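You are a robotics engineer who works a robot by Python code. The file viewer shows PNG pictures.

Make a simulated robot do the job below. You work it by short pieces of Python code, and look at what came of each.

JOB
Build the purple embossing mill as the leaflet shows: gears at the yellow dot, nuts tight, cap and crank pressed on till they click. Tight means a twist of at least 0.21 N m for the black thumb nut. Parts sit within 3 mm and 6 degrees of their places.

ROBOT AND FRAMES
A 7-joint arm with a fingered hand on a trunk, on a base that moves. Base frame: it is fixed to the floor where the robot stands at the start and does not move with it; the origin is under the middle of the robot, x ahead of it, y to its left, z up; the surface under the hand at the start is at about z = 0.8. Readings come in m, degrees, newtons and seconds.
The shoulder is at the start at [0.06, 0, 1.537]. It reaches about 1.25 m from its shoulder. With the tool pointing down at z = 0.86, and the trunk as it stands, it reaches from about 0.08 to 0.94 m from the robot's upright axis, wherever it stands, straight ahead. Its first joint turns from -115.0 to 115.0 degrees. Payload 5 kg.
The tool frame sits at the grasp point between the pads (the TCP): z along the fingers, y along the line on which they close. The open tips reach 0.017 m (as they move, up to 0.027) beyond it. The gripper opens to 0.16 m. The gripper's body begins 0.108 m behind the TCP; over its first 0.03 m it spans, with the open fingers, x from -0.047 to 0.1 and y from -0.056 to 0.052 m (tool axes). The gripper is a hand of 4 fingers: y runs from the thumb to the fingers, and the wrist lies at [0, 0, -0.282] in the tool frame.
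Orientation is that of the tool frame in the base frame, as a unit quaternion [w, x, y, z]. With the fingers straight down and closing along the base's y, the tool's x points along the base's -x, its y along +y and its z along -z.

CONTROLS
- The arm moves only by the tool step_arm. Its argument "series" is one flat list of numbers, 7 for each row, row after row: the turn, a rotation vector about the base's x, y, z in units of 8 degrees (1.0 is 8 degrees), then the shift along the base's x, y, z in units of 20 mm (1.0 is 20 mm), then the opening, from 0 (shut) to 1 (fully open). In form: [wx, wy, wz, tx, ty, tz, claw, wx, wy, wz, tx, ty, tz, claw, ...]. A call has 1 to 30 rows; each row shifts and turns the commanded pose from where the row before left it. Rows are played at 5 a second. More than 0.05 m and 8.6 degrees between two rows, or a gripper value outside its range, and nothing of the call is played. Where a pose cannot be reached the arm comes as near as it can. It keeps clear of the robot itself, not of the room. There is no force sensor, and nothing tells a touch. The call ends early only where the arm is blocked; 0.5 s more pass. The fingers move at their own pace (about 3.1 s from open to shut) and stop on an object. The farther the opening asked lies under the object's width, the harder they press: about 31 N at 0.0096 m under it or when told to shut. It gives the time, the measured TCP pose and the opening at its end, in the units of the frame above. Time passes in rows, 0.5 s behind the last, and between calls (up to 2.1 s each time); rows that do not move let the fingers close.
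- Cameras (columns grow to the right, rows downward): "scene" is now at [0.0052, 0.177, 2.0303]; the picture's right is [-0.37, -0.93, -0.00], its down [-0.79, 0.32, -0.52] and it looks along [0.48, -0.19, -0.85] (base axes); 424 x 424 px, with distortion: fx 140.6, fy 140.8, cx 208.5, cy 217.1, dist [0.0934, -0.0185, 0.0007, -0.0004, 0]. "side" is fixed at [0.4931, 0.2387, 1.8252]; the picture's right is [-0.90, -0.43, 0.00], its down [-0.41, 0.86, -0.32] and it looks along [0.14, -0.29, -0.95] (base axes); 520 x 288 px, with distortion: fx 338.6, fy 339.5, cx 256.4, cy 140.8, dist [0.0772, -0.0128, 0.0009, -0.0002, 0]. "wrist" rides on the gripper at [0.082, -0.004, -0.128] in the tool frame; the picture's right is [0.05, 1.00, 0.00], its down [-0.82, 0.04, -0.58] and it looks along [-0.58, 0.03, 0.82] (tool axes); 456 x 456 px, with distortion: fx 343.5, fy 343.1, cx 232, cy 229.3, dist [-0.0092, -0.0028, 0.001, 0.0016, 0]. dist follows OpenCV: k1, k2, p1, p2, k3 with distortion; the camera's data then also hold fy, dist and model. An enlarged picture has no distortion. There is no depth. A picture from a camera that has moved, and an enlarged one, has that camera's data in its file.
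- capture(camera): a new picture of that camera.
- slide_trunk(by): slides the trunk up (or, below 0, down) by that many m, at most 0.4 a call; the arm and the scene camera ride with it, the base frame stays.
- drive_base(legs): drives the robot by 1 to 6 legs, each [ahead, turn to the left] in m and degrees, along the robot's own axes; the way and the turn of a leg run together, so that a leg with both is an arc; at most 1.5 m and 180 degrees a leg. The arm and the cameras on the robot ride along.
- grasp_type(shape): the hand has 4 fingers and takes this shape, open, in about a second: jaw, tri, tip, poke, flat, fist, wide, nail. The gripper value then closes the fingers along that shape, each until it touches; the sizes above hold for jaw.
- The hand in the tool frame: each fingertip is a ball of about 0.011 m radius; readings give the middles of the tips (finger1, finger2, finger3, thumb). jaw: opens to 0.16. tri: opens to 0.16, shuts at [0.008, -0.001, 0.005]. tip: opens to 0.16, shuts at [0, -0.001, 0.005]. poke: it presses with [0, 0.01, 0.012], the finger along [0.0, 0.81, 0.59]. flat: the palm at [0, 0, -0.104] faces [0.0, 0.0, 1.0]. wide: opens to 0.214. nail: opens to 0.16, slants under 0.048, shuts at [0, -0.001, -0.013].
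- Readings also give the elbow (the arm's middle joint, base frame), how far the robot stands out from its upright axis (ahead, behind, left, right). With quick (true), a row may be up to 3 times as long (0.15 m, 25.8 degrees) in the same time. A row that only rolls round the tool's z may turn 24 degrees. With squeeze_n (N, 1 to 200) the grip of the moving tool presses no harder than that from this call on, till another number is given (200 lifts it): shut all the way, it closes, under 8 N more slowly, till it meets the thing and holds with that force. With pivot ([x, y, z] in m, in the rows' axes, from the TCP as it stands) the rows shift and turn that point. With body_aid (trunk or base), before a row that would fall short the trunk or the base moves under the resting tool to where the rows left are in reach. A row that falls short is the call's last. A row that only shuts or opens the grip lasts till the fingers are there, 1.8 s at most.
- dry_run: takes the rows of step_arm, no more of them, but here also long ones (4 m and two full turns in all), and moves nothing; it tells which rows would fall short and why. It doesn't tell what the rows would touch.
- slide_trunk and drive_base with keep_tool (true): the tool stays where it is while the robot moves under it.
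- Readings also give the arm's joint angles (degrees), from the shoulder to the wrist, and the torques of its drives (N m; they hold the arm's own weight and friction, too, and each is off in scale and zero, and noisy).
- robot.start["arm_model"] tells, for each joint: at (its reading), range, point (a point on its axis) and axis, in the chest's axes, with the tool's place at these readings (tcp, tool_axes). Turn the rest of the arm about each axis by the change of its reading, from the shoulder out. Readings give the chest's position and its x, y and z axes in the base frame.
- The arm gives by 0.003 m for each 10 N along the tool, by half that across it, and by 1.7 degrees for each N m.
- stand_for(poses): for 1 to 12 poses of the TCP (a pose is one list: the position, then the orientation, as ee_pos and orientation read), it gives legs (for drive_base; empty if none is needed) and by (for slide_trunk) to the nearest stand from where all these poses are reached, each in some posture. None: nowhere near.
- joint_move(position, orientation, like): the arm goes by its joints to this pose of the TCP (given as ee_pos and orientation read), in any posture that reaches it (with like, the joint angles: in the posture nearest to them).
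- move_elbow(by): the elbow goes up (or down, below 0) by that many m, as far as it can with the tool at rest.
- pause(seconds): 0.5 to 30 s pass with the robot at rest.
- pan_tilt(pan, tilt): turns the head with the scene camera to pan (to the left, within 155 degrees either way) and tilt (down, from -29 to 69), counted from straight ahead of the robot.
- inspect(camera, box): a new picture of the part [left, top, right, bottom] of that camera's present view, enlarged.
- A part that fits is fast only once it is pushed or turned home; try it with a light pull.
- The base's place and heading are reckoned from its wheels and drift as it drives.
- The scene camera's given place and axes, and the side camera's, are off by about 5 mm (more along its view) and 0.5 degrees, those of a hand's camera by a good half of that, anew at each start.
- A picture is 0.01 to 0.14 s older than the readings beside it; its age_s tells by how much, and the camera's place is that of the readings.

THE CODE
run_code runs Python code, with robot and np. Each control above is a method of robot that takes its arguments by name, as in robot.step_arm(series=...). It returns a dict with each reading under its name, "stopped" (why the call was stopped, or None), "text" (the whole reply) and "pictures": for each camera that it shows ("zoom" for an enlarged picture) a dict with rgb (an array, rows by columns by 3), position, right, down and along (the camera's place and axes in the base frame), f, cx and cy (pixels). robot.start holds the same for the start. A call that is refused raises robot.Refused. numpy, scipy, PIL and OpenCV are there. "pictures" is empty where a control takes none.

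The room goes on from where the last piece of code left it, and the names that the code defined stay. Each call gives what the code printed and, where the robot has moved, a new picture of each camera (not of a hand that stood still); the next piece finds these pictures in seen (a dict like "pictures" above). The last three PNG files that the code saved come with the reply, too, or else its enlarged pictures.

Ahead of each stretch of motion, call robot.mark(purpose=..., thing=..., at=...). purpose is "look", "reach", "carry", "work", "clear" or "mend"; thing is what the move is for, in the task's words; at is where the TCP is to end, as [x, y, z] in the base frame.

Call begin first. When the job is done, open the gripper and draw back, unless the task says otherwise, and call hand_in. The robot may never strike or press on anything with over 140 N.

Request:
begin()

```text
The code runs in /workdir/runs/start0.
t: 0.0
ee_pos: [0.4481, -0.3933, 1.1367]
orientation: [-0.001, 0.001, 1.0, 0.001]
grip_width: 0.1601
shape: jaw
fingertips: [[0.03, 0.0895, 0.0074], [0.0004, 0.09, 0.0068], [-0.0308, 0.0904, 0.0076], [-0.0002, -0.0919, 0.004]]
joint angles: [52.6, 46.6, 8.4, 118.6, -22.4, 16.3, -115.2]
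joint torques: [-0.58, -35.7, 1.85, -6.52, 0.11, 0.1, 0.25]
elbow: [0.2997, -0.3082, 1.848]
trunk travel left (down, up): [-0.892, 0.098]
robot x, y, heading: [-0.0005, 0.0027, -0.2]
stands out: [0.512, 0.31, 0.35, 0.502]
chest position: [0.0005, -0.0004, 1.5376]
chest axes: [[1.0, 0.0, -0.0001], [0.0, 1.0, 0.0001], [0.0001, -0.0001, 1.0]]
head pan, tilt: [-21.7, 58.7]
at 0 s; pictures: scene, wrist, side
```

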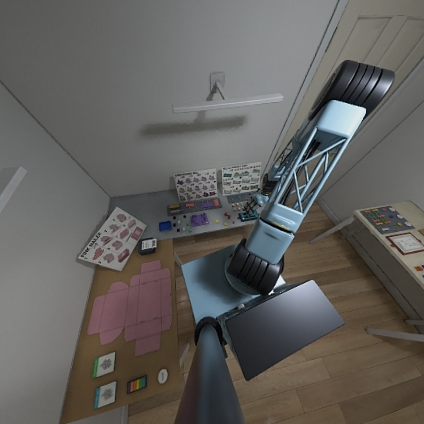

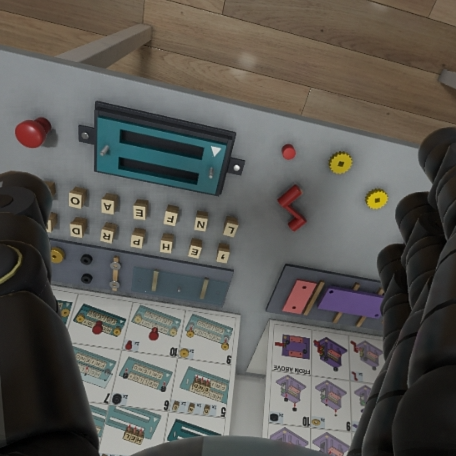

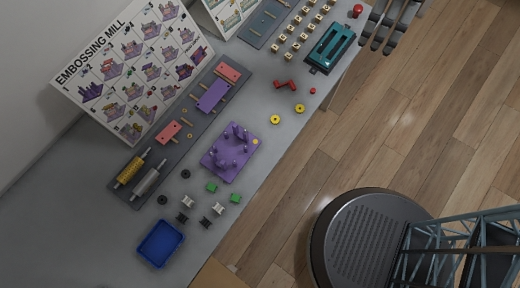

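```python
from PIL import Image
import os
print(robot.start.keys())
def save(p,name,scale=1):
    im=Image.fromarray(p['rgb'])
    if scale!=1: im=im.resize((int(im.width*scale),int(im.height*scale)),Image.LANCZOS)
    im.save(name)
r=robot.inspect(camera='side',box=[40,0,230,150])
print(r['text']); print({k:(v if k!='rgb' else v.shape) for k,v in r['pictures']['zoom'].items()})
save(r['pictures']['zoom'],'a.png')
r=robot.inspect(camera='side',box=[100,50,330,280])
save(r['pictures']['zoom'],'b.png')
r=robot.inspect(camera='scene',box=[165,160,230,210])
save(r['pictures']['zoom'],'c.png')
print(robot.start['arm_model'])
```

```text
dict_keys(['stopped', 'text', 't', 'ee_pos', 'orientation', 'grip_width', 'shape', 'fingertips', 'joint angles', 'joint torques', 'elbow', 'trunk travel left (down, up)', 'robot x, y, heading', 'stands out', 'chest position', 'chest axes', 'head pan, tilt', 'pictures', 'arm_model'])
1.95 times; it has an f, cx and cy of its own
{'position': array([0.4931, 0.2387, 1.8252]), 'right': array([-0.9023, -0.4311,  0.    ]), 'down': array([-0.4086,  0.8552, -0.3188]), 'along': array([ 0.1375, -0.2877, -0.9478]), 'f': 661.3, 'cx': 490.9, 'cy': 270.9, 'age_s': 0.059, 'rgb': (289, 520, 3)}
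{'at': [52.62, 46.6, 8.45, 118.61, -22.4, 16.27, -115.2], 'range': [[-112.0, 112.0], [-18.0, 155.0], [-147.0, 147.0], [2.0, 147.0], [-164.0, 164.0], [-115.0, 115.0], [-172.0, 172.0]], 'point': [[0.0599, 0.0002, -0.0999], [0.0599, 0.0002, 0.0001], [0.126, -0.0863, 0.103], [0.303, -0.3075, 0.312], [0.368, -0.3563, 0.1817], [0.4474, -0.3937, -0.1191], [0.4474, -0.3938, -0.1891]], 'axis': [[0.0001, -0.0001, -1.0], [0.7946, 0.6071, 0.0], [0.4411, -0.5773, 0.6871], [0.7248, 0.6807, 0.1067], [0.2535, -0.1194, -0.9599], [0.4259, 0.9048, -0.0001], [0.0, -0.0001, -1.0]], 'slides': [False, False, False, False, False, False, False], 'tcp': [0.4474, -0.3938, -0.4008], 'tool_axes': [[-1.0, 0.0001, 0.0], [0.0001, 1.0, -0.0001], [0.0, -0.0001, -1.0]]}
at 0 s; pictures: a.png, b.png, c.png
```

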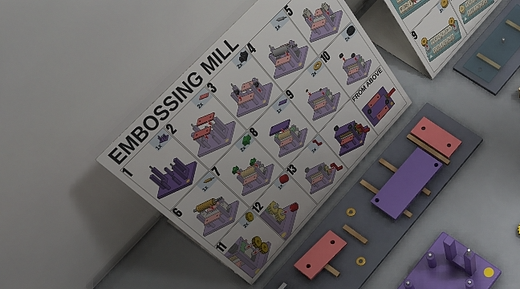

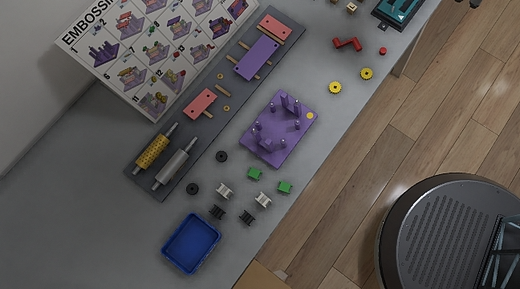

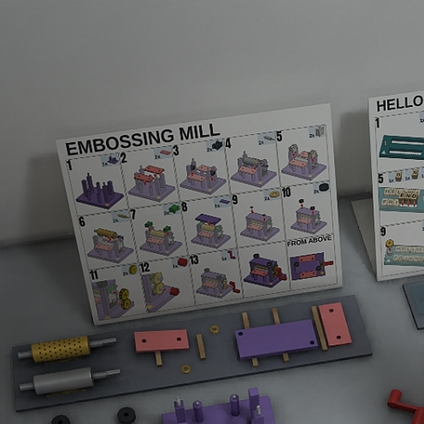

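```python
import cv2
def zoom(cam,box):
    return robot.inspect(camera=cam,box=[float(b) for b in box])['pictures']['zoom']
def proj(p,P):
    P=np.atleast_2d(np.array(P,float))-p['position']
    x=P@p['right'];y=P@p['down'];z=P@p['along']
    a=x/z;b=y/z
    if 'dist' in p and p.get('dist') is not None:
        k1,k2,p1,p2,k3=p['dist']; r2=a*a+b*b
        s=1+k1*r2+k2*r2*r2+k3*r2**3
        a,b=a*s+2*p1*a*b+p2*(r2+2*a*a), b*s+p1*(r2+2*b*b)+2*p2*a*b
    return np.stack([p['f']*a+p['cx'],p.get('fy',p['f'])*b+p['cy']],1)
def ray(p,u,v):
    a=(u-p['cx'])/p['f'];b=(v-p['cy'])/p.get('fy',p['f'])
    if 'dist' in p and p.get('dist') is not None:
        o=cv2.undistortPoints(np.array([[[a,b]]],float),np.eye(3),np.array(p['dist'],float))
        a,b=o[0,0]
    d=a*p['right']+b*p['down']+p['along']
    return d/np.linalg.norm(d)
def hit(p,u,v,z):
    d=ray(p,u,v); t=(z-p['position'][2])/d[2]
    return p['position']+t*d
print({k:(v if k!='rgb' else v.shape) for k,v in robot.start['pictures']['side'].items()})
zs=[]
for box in [[45,30,132,78],[75,60,162,108],[100,95,187,143],[110,0,197,48],[130,30,217,78],[130,60,217,108]]:
    zs.append(zoom('side',box))
for i in range(3):
    im=np.vstack([zs[2*i]['rgb'],zs[2*i+1]['rgb']])
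    Image.fromarray(im).resize((im.shape[1]*2,im.shape[0]*2),Image.LANCZOS).save(f'z{i}.png')
```

```text
{'position': array([0.4931, 0.2387, 1.8252]), 'right': array([-0.9023, -0.4311,  0.    ]), 'down': array([-0.4086,  0.8552, -0.3188]), 'along': array([ 0.1375, -0.2877, -0.9478]), 'f': 338.6, 'cx': 256.4, 'cy': 140.8, 'fy': 339.5, 'dist': array([ 0.0772, -0.0128,  0.0009, -0.0002,  0.    ]), 'model': 'radial', 'age_s': 0.059, 'rgb': (288, 520, 3)}
at 0 s; pictures: z0.png, z1.png, z2.png
```

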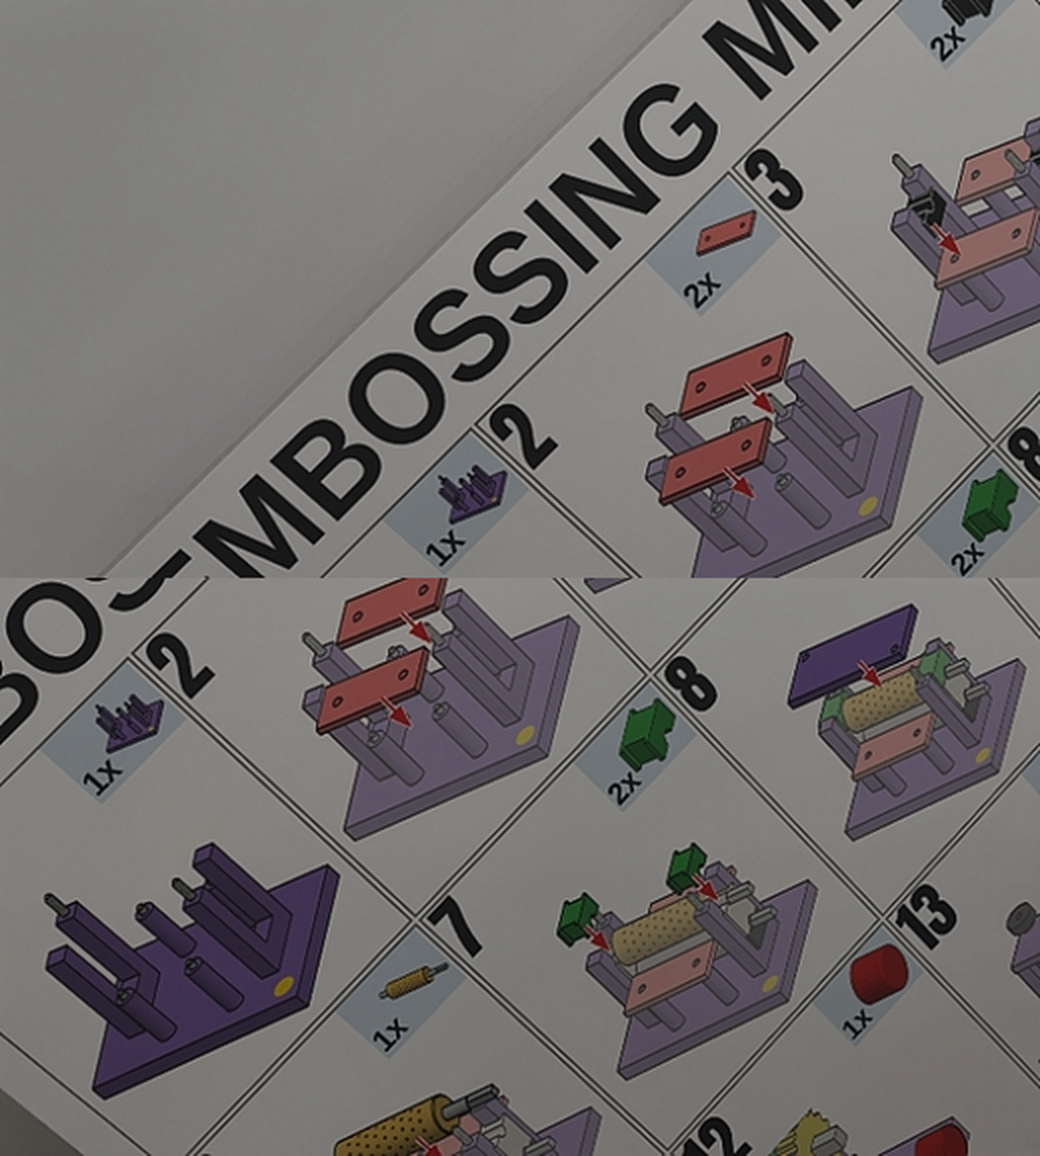

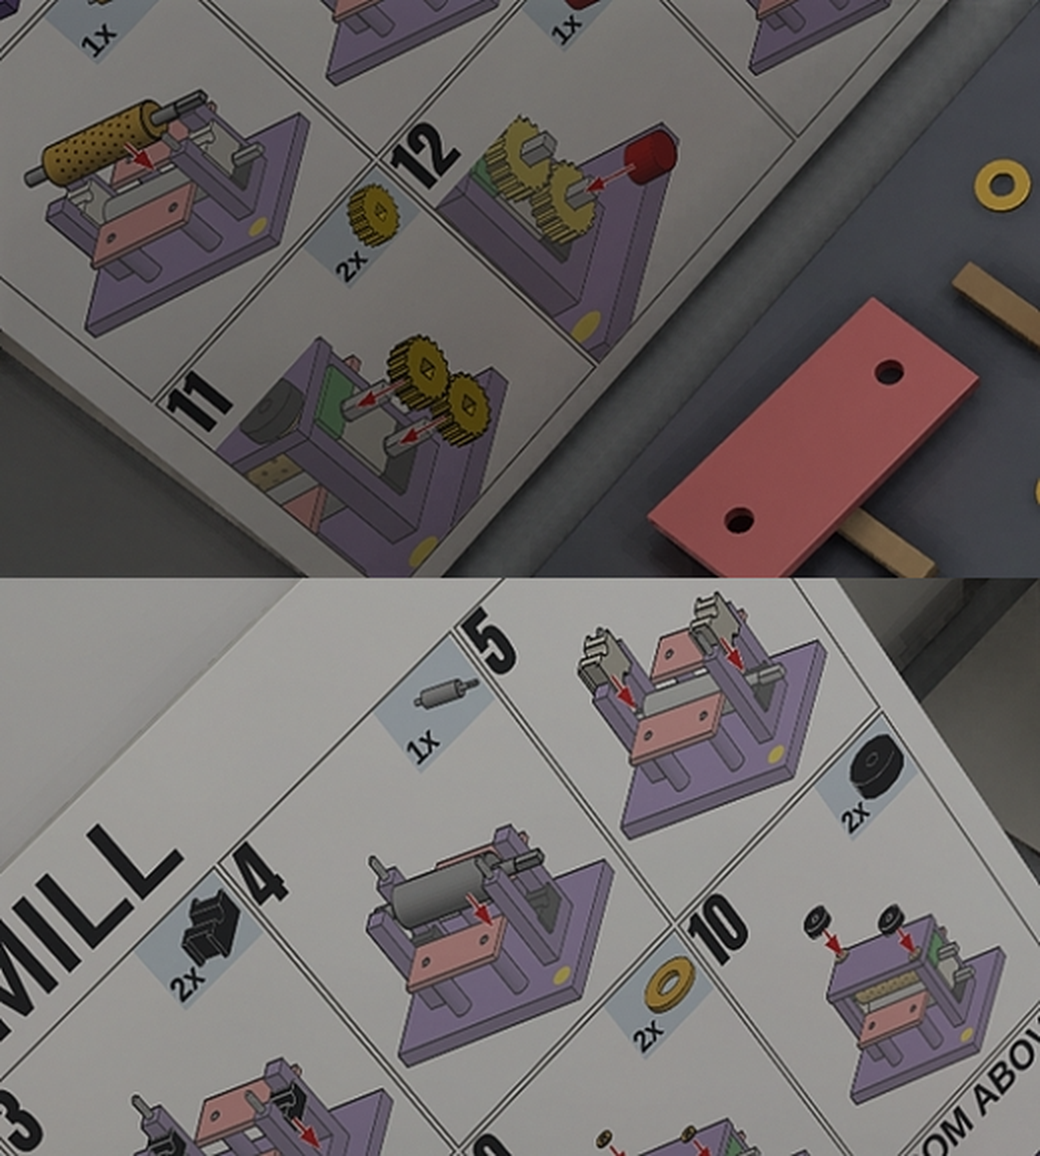

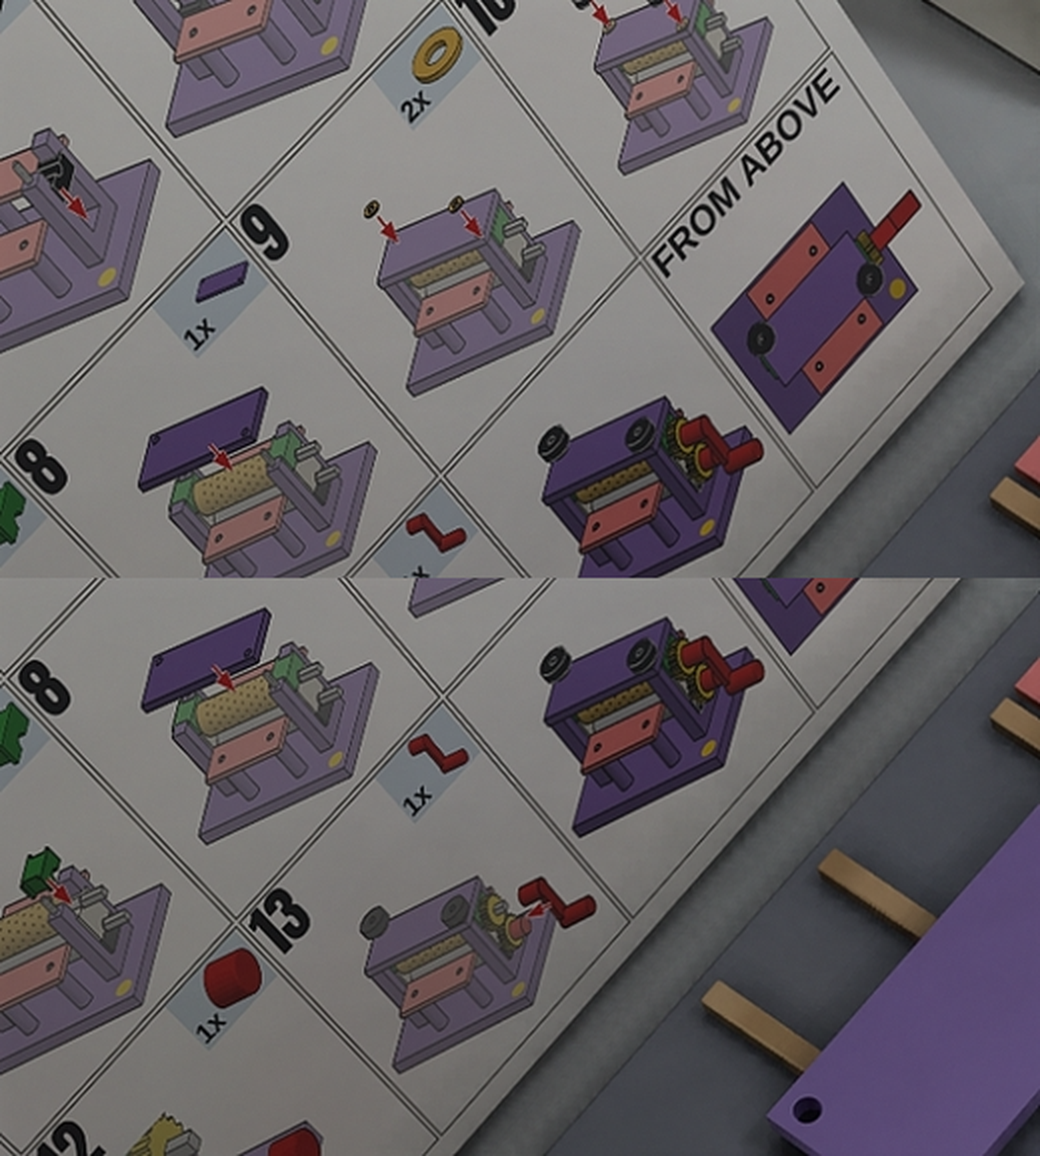

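```python
S0=robot.start['pictures']['side']
def mosaic(cam,box,tw,th,ov=4):
    # returns list of zoom tiles covering box
    tiles=[]
    y=box[1]
    while True:
        x=box[0]
        while True:
            tiles.append(zoom(cam,[x,y,x+tw,y+th]))
            if x+tw>=box[2]:break
            x+=tw-ov
        if y+th>=box[3]:break
        y+=th-ov
    return tiles
def render(tiles,Pts):
    H,W,_=Pts.shape
    out=np.zeros((H,W,3),np.float32);wt=np.zeros((H,W),np.float32)
    for t in tiles:
        uv=proj(t,Pts.reshape(-1,3)).reshape(H,W,2).astype(np.float32)
        h,w,_=t['rgb'].shape
        m=np.minimum(np.minimum(uv[...,0],w-1-uv[...,0]),np.minimum(uv[...,1],h-1-uv[...,1]))
        m=np.clip(m,0,15)
        if m.max()<=0: continue
        im=cv2.remap(t['rgb'],uv[...,0],uv[...,1],cv2.INTER_CUBIC).astype(np.float32)
        out+=im*m[...,None];wt+=m
    return (out/np.maximum(wt,1e-6)[...,None]).clip(0,255).astype(np.uint8)
LT=mosaic('side',[44,0,222,152],86,47,6)
print(len(LT),LT[0]['f'],LT[0]['cx'],LT[0]['cy'])
# corners of leaflet in original side image
c=np.array([[49,84],[215,53],[130,147],[159,-22]],float)
# use a.png zoom coordinates
za=zoom('side',[40,0,230,150])
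cs=[(96,159),(411,102),(252,284)]
ds=[ray(za,*c) for c in cs]
print(ds)
# bottom edge on table
A=hit(za,252,284,0.8);B=hit(za,411,102,0.8)
print(A,B)
# top-left: solve plane such that (TL-A).(B-A)=0
e=(B-A)/np.linalg.norm(B-A); d=ds[0]; t=((A-za['position'])@e)/(d@e); TL=za['position']+t*d
print(TL,np.linalg.norm(TL-A),np.linalg.norm(B-A))
W=2000;H=int(W*np.linalg.norm(TL-A)/np.linalg.norm(B-A))
uu,vv=np.meshgrid(np.linspace(0,1,W),np.linspace(0,1,H))
P=TL+uu[...,None]*(B-A)+vv[...,None]*(A-TL)
L=render(LT,P)
L=np.clip(L.astype(float)*1.7,0,255).astype(np.uint8)
Image.fromarray(L).save('leaf.png')
```

```text
12 2091.9 1278.1 850.0
[array([ 0.63335909, -0.14866427, -0.759444  ]), array([ 0.33765165, -0.43692274, -0.83372051]), array([ 0.42819965, -0.10815791, -0.89718835])]
[0.98239556 0.11511002 0.8       ] [ 0.90829966 -0.29857021  0.8       ]
[1.13957725 0.08695659 1.05002636] 0.2966679639041888 0.42026365110678293
at 0 s; pictures: leaf.png
```

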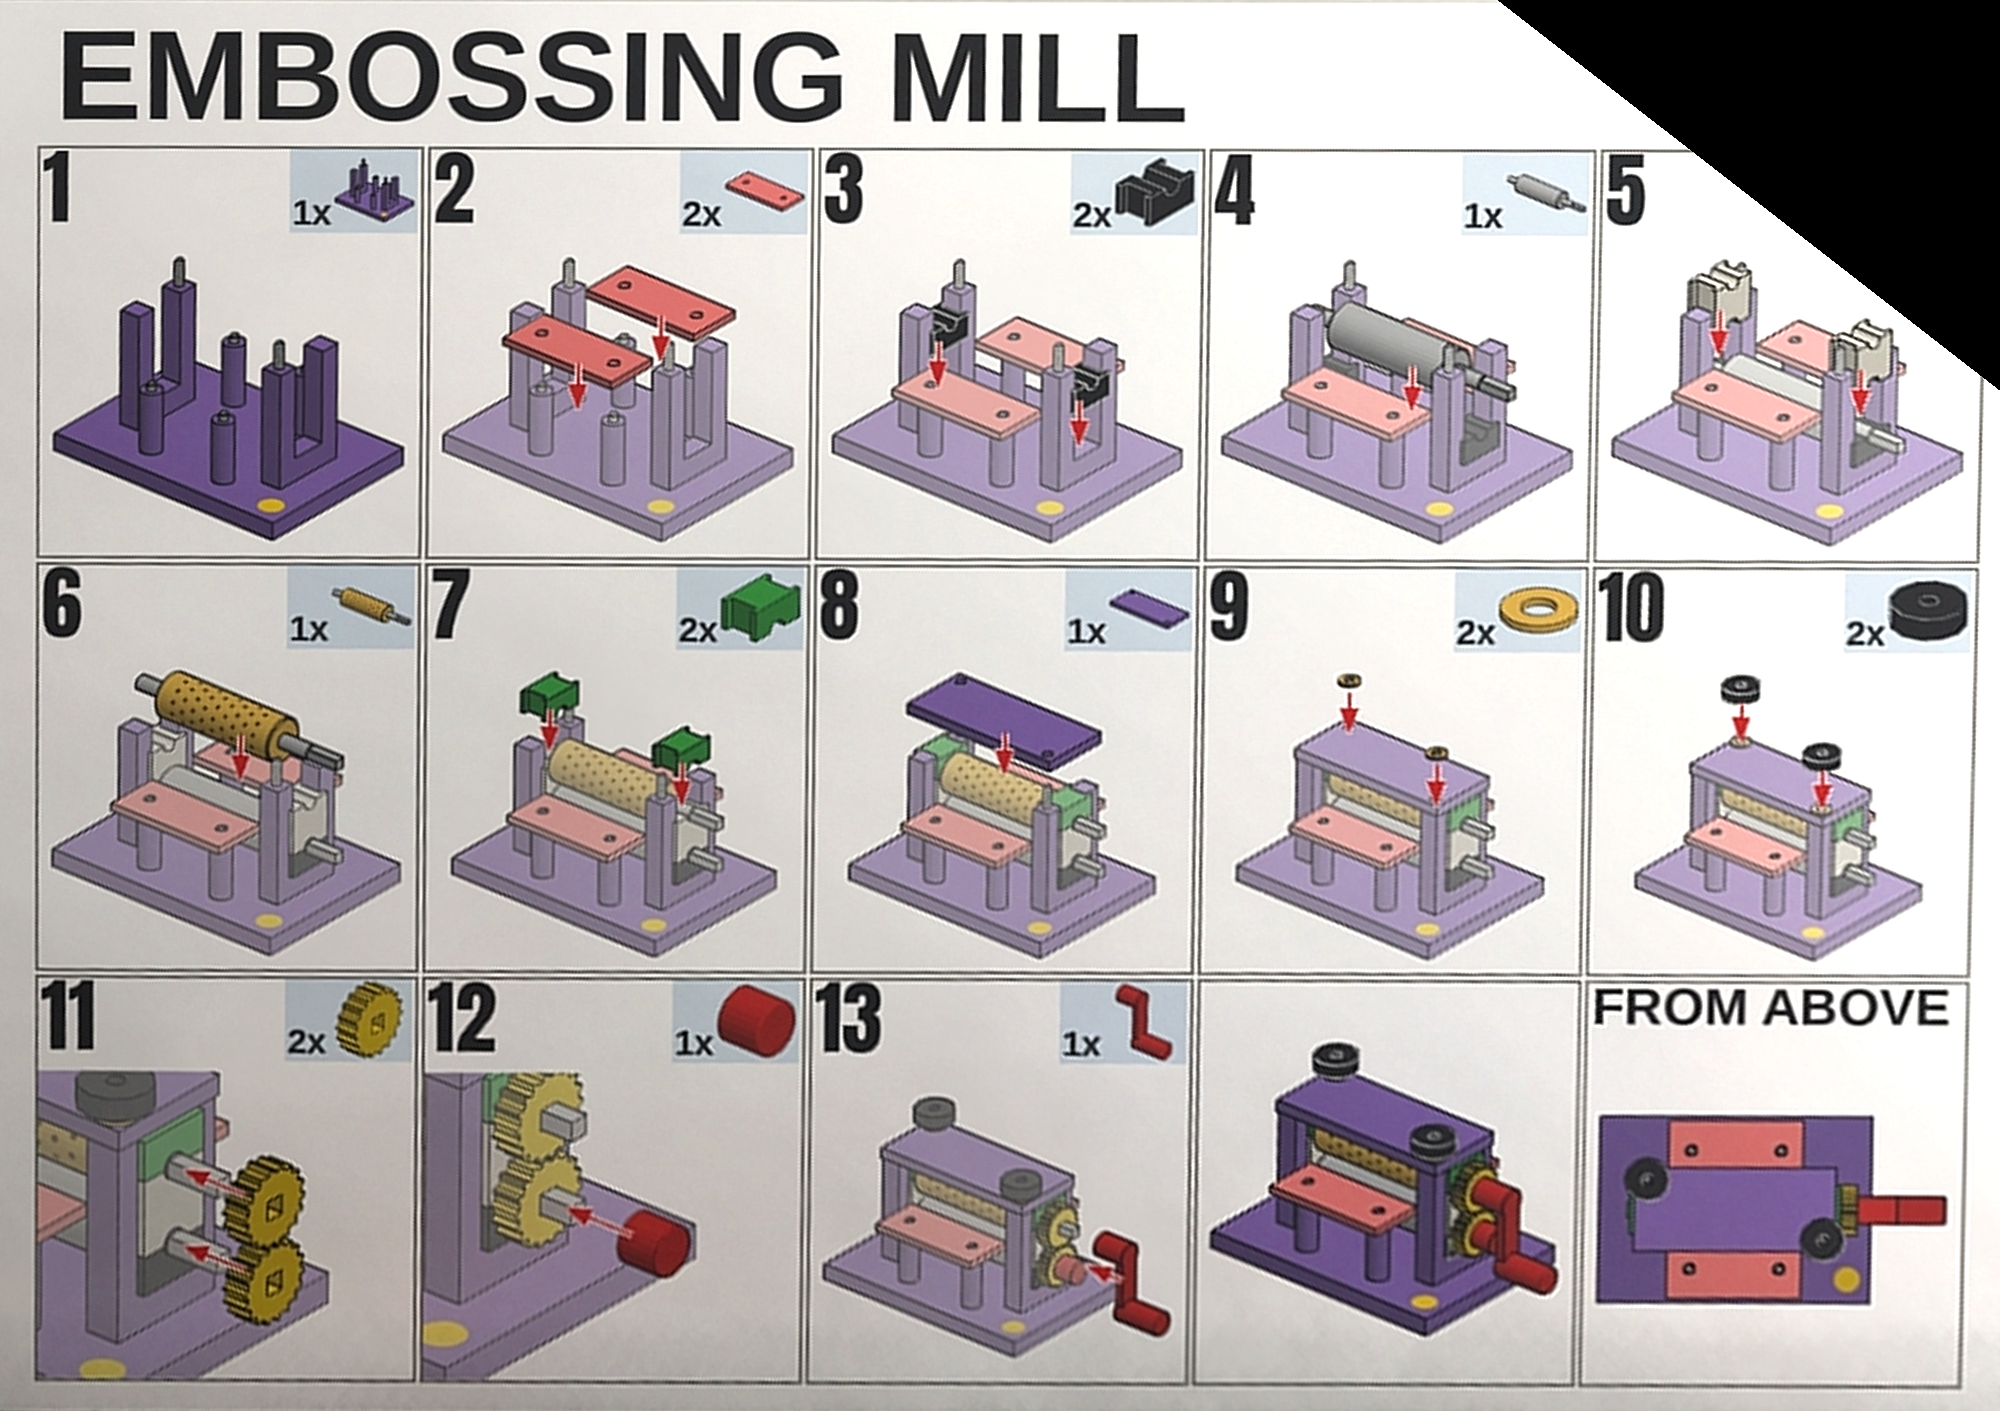

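```python
from PIL import ImageDraw
TT=mosaic('side',[100,50,335,275],86,47,6)
print(len(TT))
def topview(tiles,x0,x1,y0,y1,z,res=0.0004,gain=1.6,grid=0.02):
    # picture: up=+x, left=+y
    xs=np.arange(x1,x0,-res);ys=np.arange(y1,y0,-res)
    YY,XX=np.meshgrid(ys,xs)
    P=np.stack([XX,YY,np.full_like(XX,z)],-1)
    im=np.clip(render(tiles,P).astype(float)*gain,0,255).astype(np.uint8)
    im=Image.fromarray(im);d=ImageDraw.Draw(im)
    if grid:
        for x in np.arange(np.ceil(x0/grid)*grid,x1,grid):
            v=(x1-x)/res; d.line([(0,v),(12,v)],fill=(255,255,0)); d.text((14,v-5),f'{x:.3f}',fill=(255,255,0))
        for y in np.arange(np.ceil(y0/grid)*grid,y1,grid):
            u=(y1-y)/res; d.line([(u,0),(u,12)],fill=(255,255,0)); d.text((u-12,14),f'{y:.3f}',fill=(255,255,0))
        for x in np.arange(np.ceil(x0/grid)*grid,x1,grid):
            for y in np.arange(np.ceil(y0/grid)*grid,y1,grid):
                u=(y1-y)/res;v=(x1-x)/res; d.point([(u,v),(u+1,v),(u-1,v),(u,v+1),(u,v-1)],fill=(0,255,255))
    return im
topview(TT,0.52,1.0,-0.38,0.32,0.8,0.0004).save('top.png')
```

```text
Traceback (most recent call last):
  File "code4", line 3, in <module>
    TT=mosaic('side',[100,50,335,275],86,47,6)
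  File "code3", line 10, in mosaic
    tiles.append(zoom(cam,[x,y,x+tw,y+th]))
                 ~~~~^^^^^^^^^^^^^^^^^^^^^
  File "code2", line 4, in zoom
    return robot.inspect(camera=cam,box=[float(b) for b in box])['pictures']['zoom']
           ~~~~~~~~~~~~~^^^^^^^^^^^^^^^^^^^^^^^^^^^^^^^^^^^^^^^^
Refused: 302.0 is not a number from 0 to 288
at 0 s; pictures: 036_zoom.png, 037_zoom.png, 038_zoom.png
```

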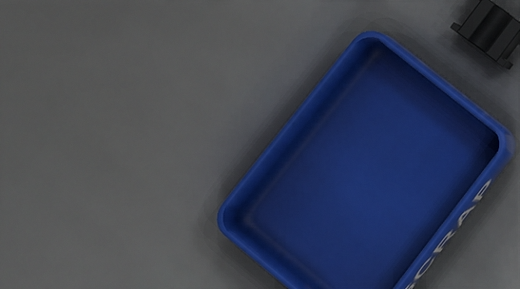

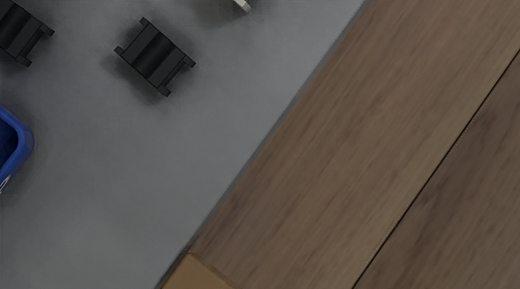

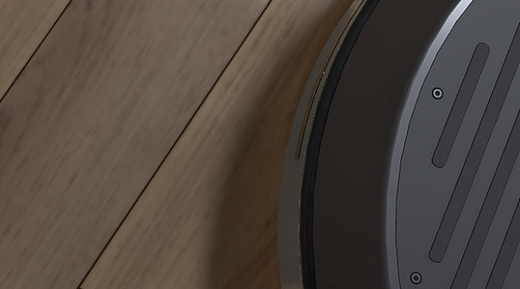

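```python
from PIL import ImageDraw
TT=mosaic('side',[100,50,335,255],86,47,6)
print(len(TT))
def topview(tiles,x0,x1,y0,y1,z,res=0.0004,gain=1.6,grid=0.02):
    # picture: up=+x, left=+y
    xs=np.arange(x1,x0,-res);ys=np.arange(y1,y0,-res)
    YY,XX=np.meshgrid(ys,xs)
    P=np.stack([XX,YY,np.full_like(XX,z)],-1)
    im=np.clip(render(tiles,P).astype(float)*gain,0,255).astype(np.uint8)
    im=Image.fromarray(im);d=ImageDraw.Draw(im)
    if grid:
        for x in np.arange(np.ceil(x0/grid)*grid,x1,grid):
            v=(x1-x)/res; d.line([(0,v),(12,v)],fill=(255,255,0)); d.text((14,v-5),f'{x:.3f}',fill=(255,255,0))
        for y in np.arange(np.ceil(y0/grid)*grid,y1,grid):
            u=(y1-y)/res; d.line([(u,0),(u,12)],fill=(255,255,0)); d.text((u-12,14),f'{y:.3f}',fill=(255,255,0))
        for x in np.arange(np.ceil(x0/grid)*grid,x1,grid):
            for y in np.arange(np.ceil(y0/grid)*grid,y1,grid):
                u=(y1-y)/res;v=(x1-x)/res; d.point([(u,v),(u+1,v),(u-1,v),(u,v+1),(u,v-1)],fill=(0,255,255))
    return im
topview(TT,0.52,1.0,-0.38,0.32,0.8,0.0004).save('top.png')
```

```text
15
at 0 s; pictures: top.png
```

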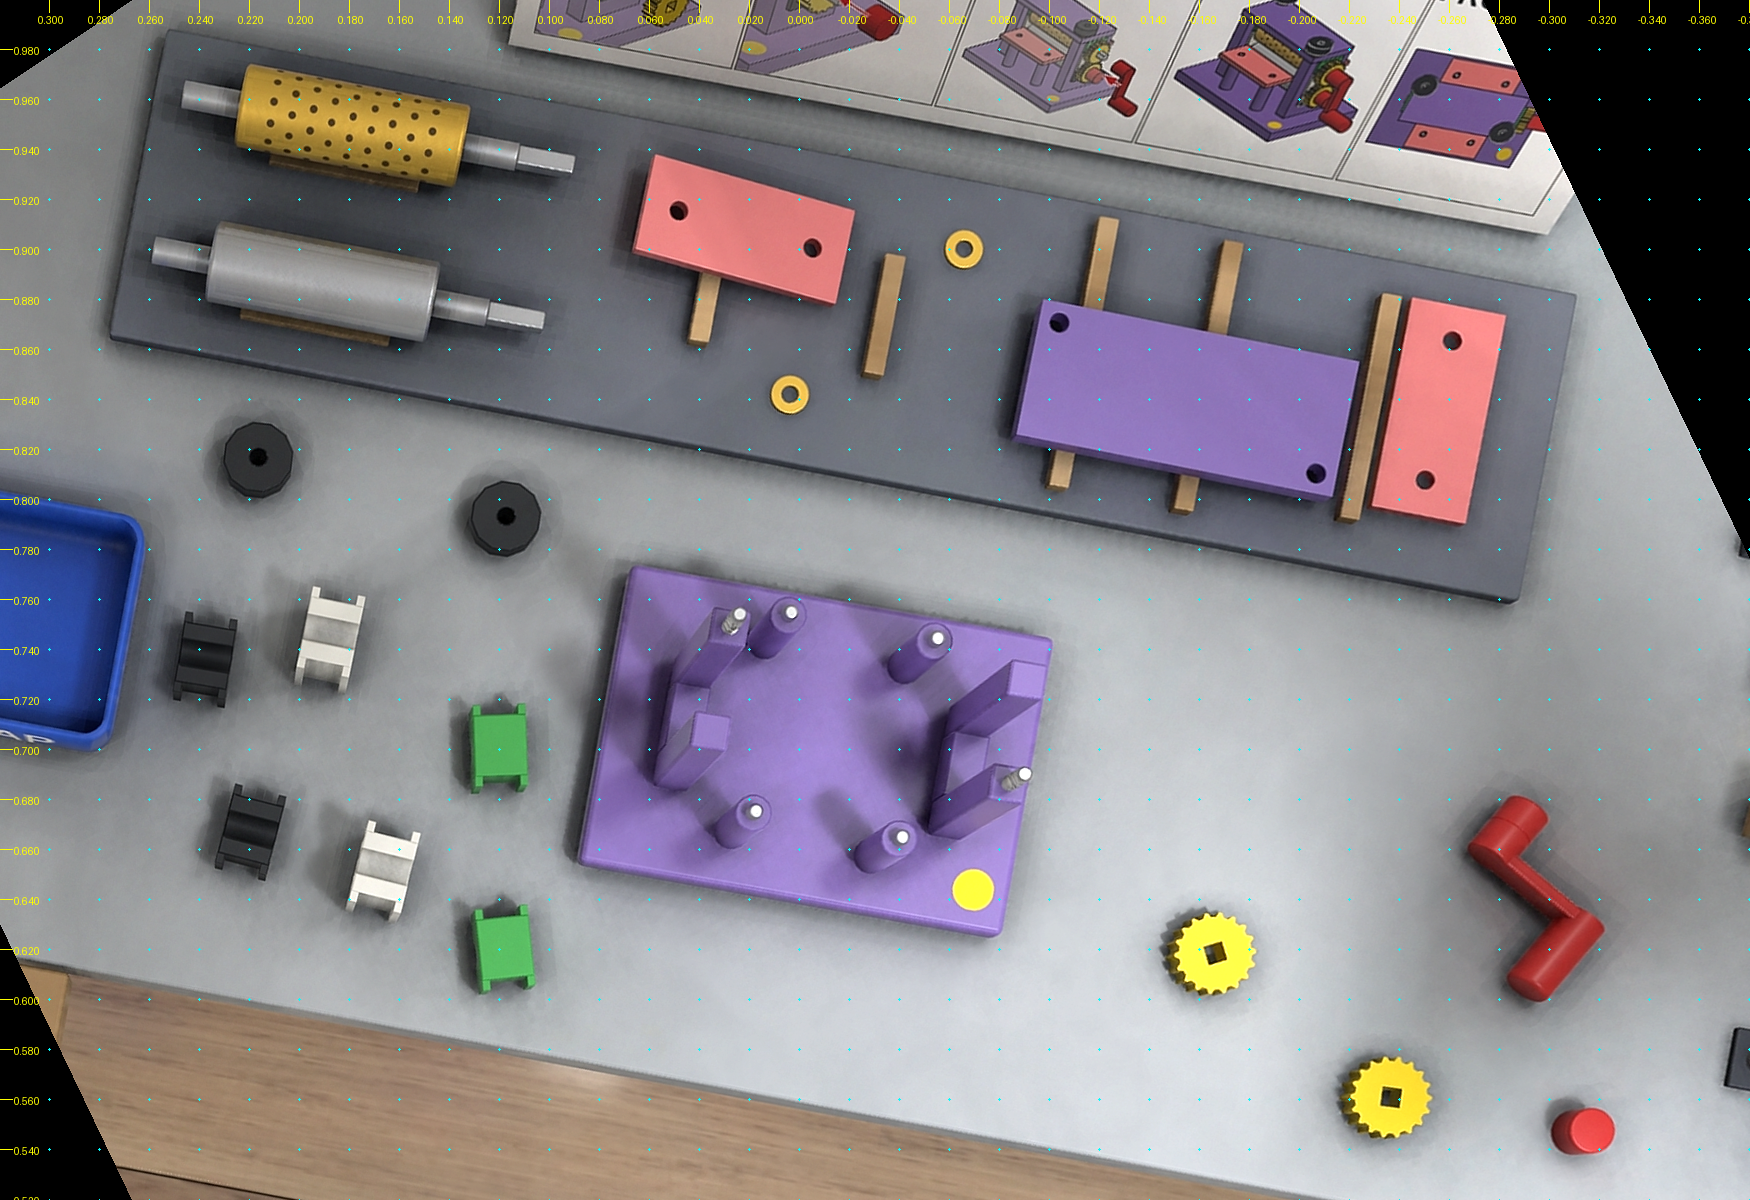

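```python
def up(p,s=2,gain=1.5):
    a=p['rgb'] if isinstance(p,dict) else p
    a=np.clip(a.astype(float)*gain,0,255).astype(np.uint8)
    return cv2.resize(a,None,fx=s,fy=s,interpolation=cv2.INTER_CUBIC)
def sv(a,name): Image.fromarray(a).save(name)
def grid(ims,nc):
    h=max(i.shape[0] for i in ims);w=max(i.shape[1] for i in ims)
    nr=(len(ims)+nc-1)//nc
    o=np.zeros((h*nr,w*nc,3),np.uint8)
    for k,i in enumerate(ims):
        r,c=divmod(k,nc);o[r*h:r*h+i.shape[0],c*w:c*w+i.shape[1]]=i
    return o
sc1=zoom('scene',[160,180,230,250]);sc2=zoom('scene',[215,140,315,240])
sv(grid([up(sc1),up(sc2)],2),'a.png')
w1=zoom('wrist',[255,135,335,215]);w2=zoom('wrist',[315,140,395,220]);w3=zoom('wrist',[255,170,335,250]);w4=zoom('wrist',[270,255,350,335])
sv(grid([up(w,1.5,1.3) for w in (w1,w2,w3,w4)],2),'b.png')
h1=zoom('side',[330,0,450,66])
sv(up(h1,2,2),'c.png')
```

```text
at 0 s; pictures: a.png, b.png, c.png
```

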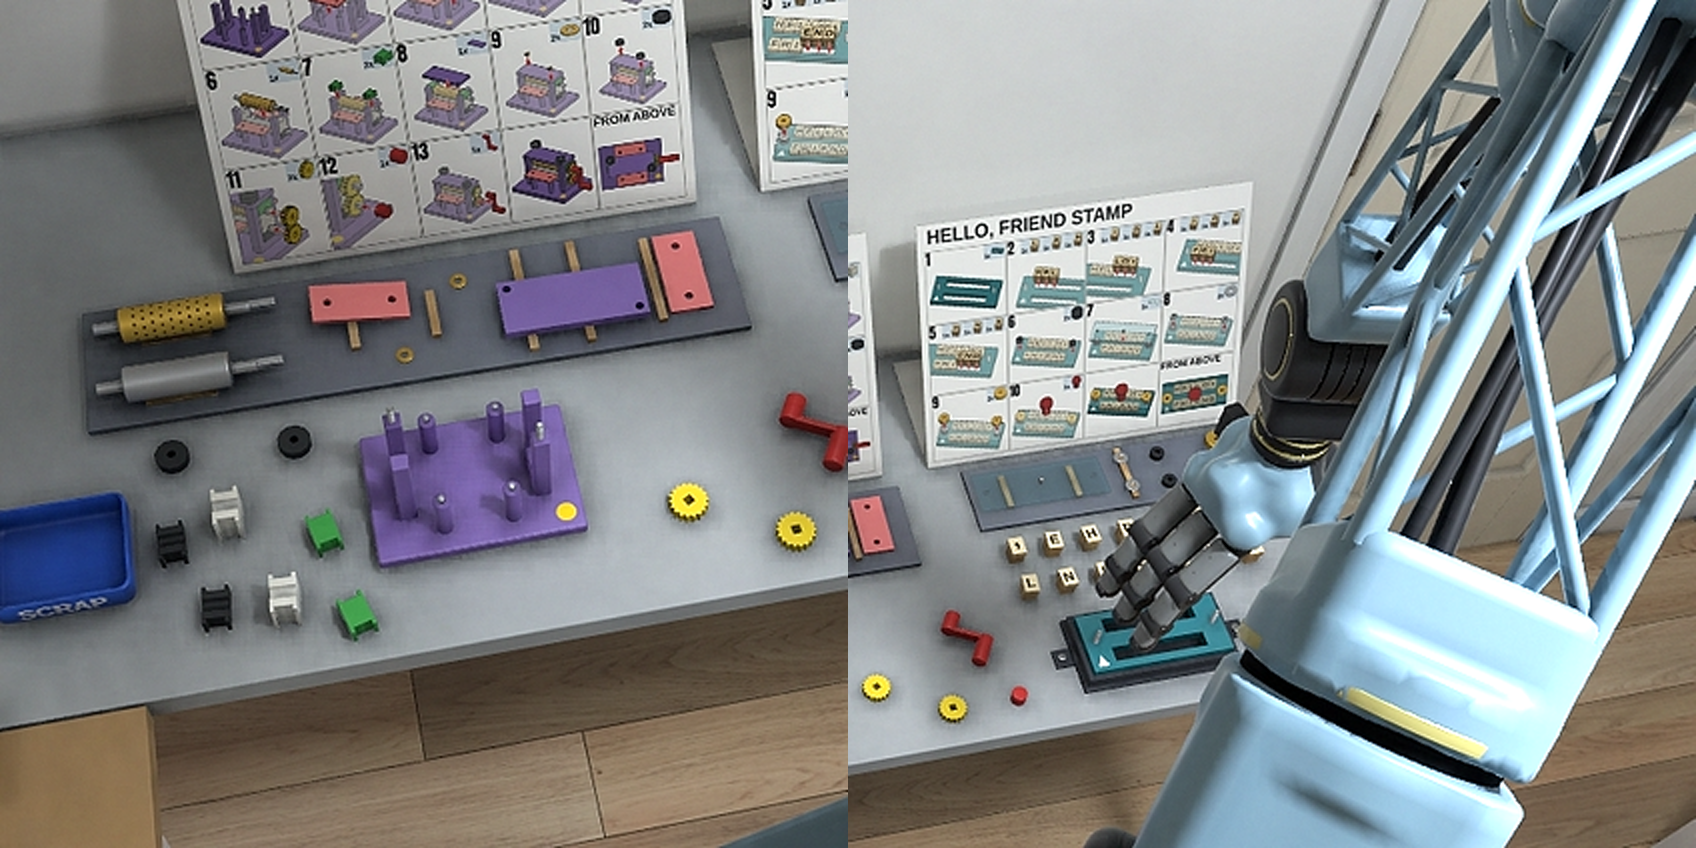

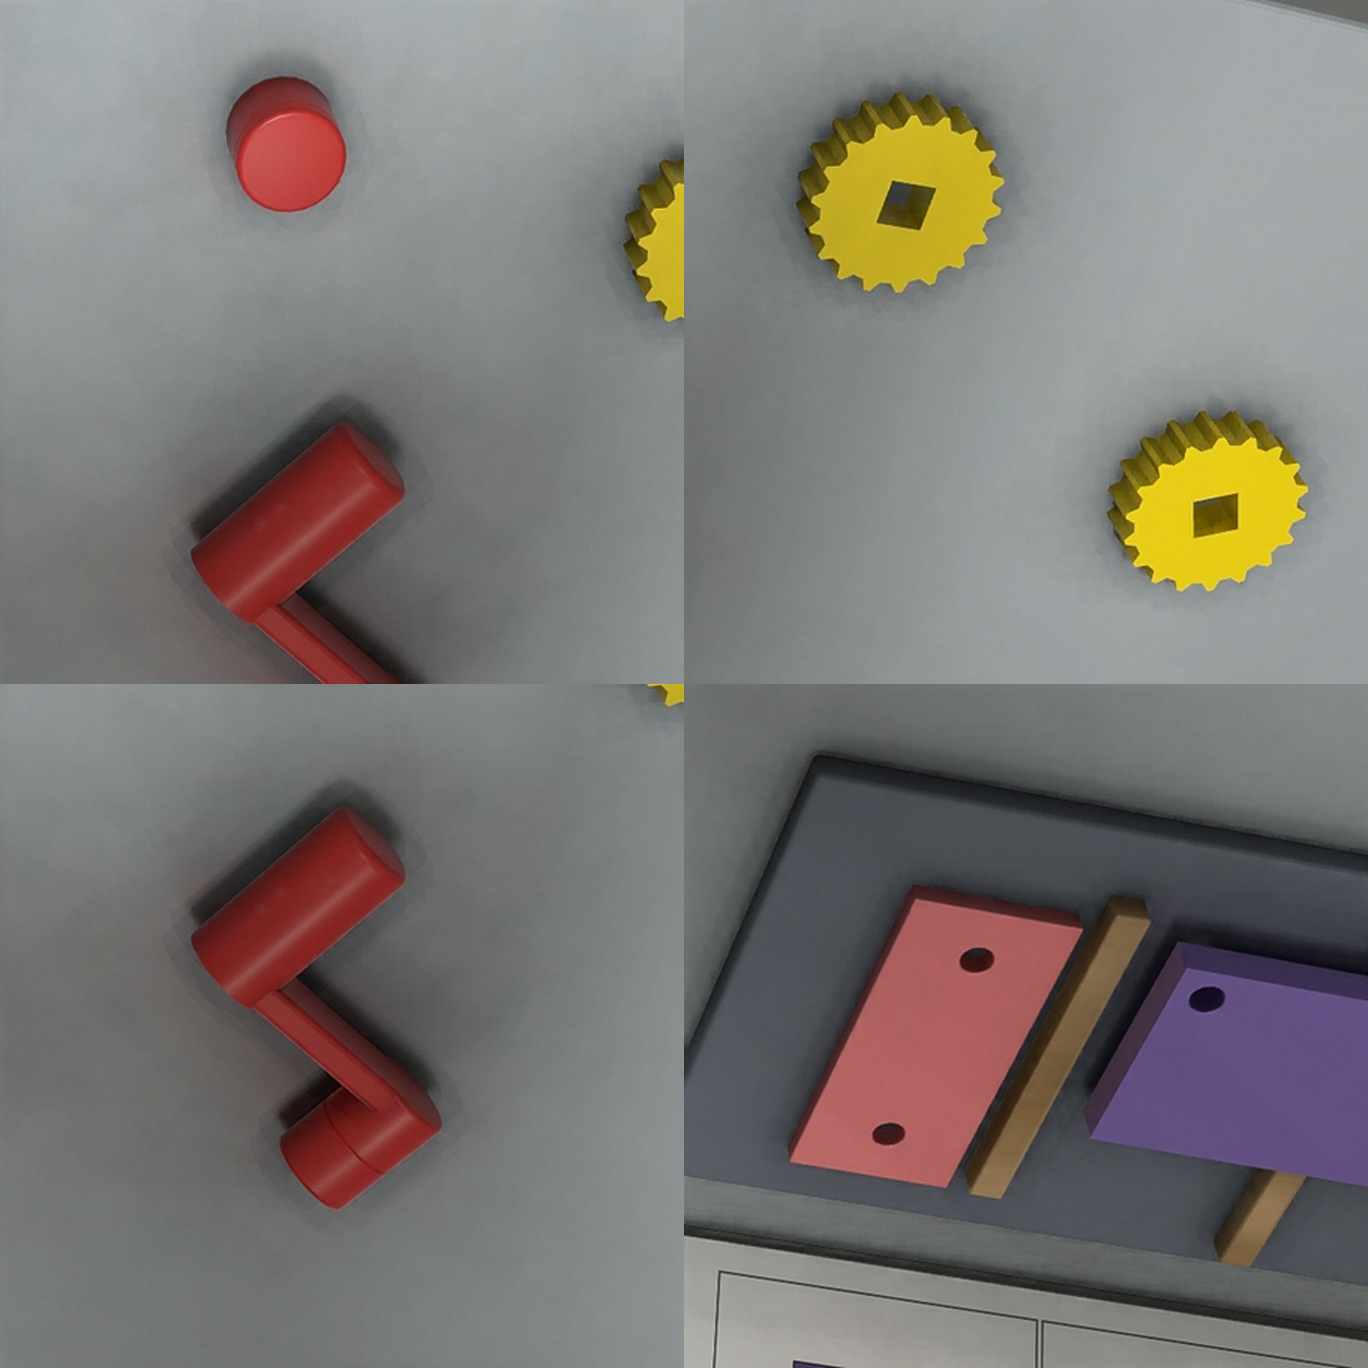

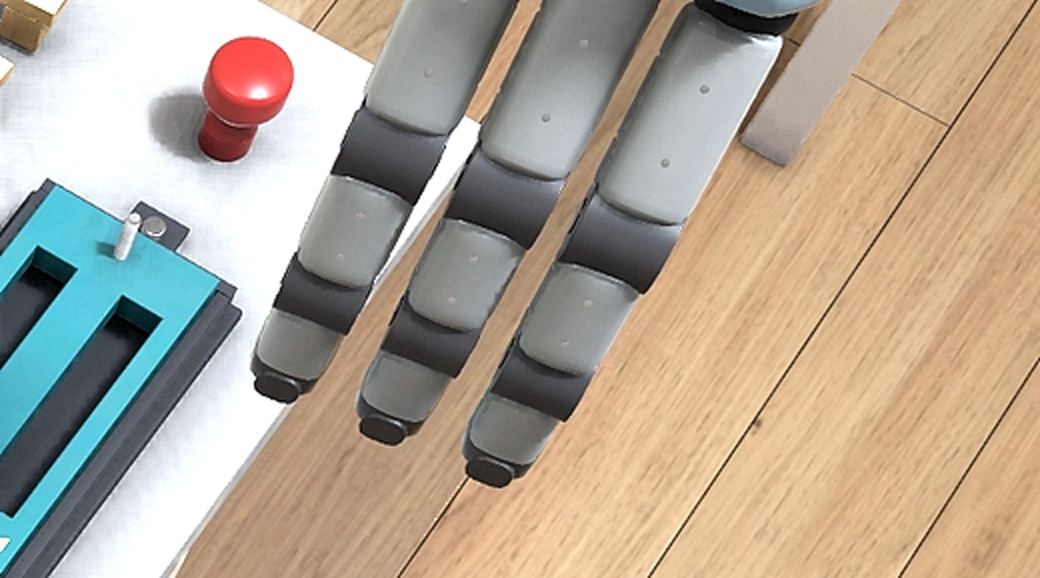

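```python
def leafcrop(tiles,u0,u1,v0,v1,W=900,gain=1.7):
    H=int(W*(v1-v0)/(u1-u0))
    uu,vv=np.meshgrid(np.linspace(u0,u1,W)/2000,np.linspace(v0,v1,H)/1411)
    P=TL+uu[...,None]*(B-A)+vv[...,None]*(A-TL)
    return np.clip(render(tiles,P).astype(float)*gain,0,255).astype(np.uint8)
LT2=LT+mosaic('side',[50,5,222,152],86,47,6)
sv(grid([leafcrop(LT2,30,425,145,560),leafcrop(LT2,815,1210,145,560),leafcrop(LT2,1590,1985,145,560),leafcrop(LT2,420,815,560,975)],2),'a.png')
sv(grid([leafcrop(LT2,30,425,975,1390),leafcrop(LT2,420,815,975,1390),leafcrop(LT2,1190,1585,975,1390),leafcrop(LT2,1580,1975,975,1390)],2),'b.png')
w1=zoom('wrist',[262,310,338,386]);w2=zoom('wrist',[305,320,381,396])
sv(grid([up(w,2,1.3)[::-1,::-1] for w in (w1,w2)],2),'c.png')
```

```text
at 0 s; pictures: a.png, b.png, c.png
```

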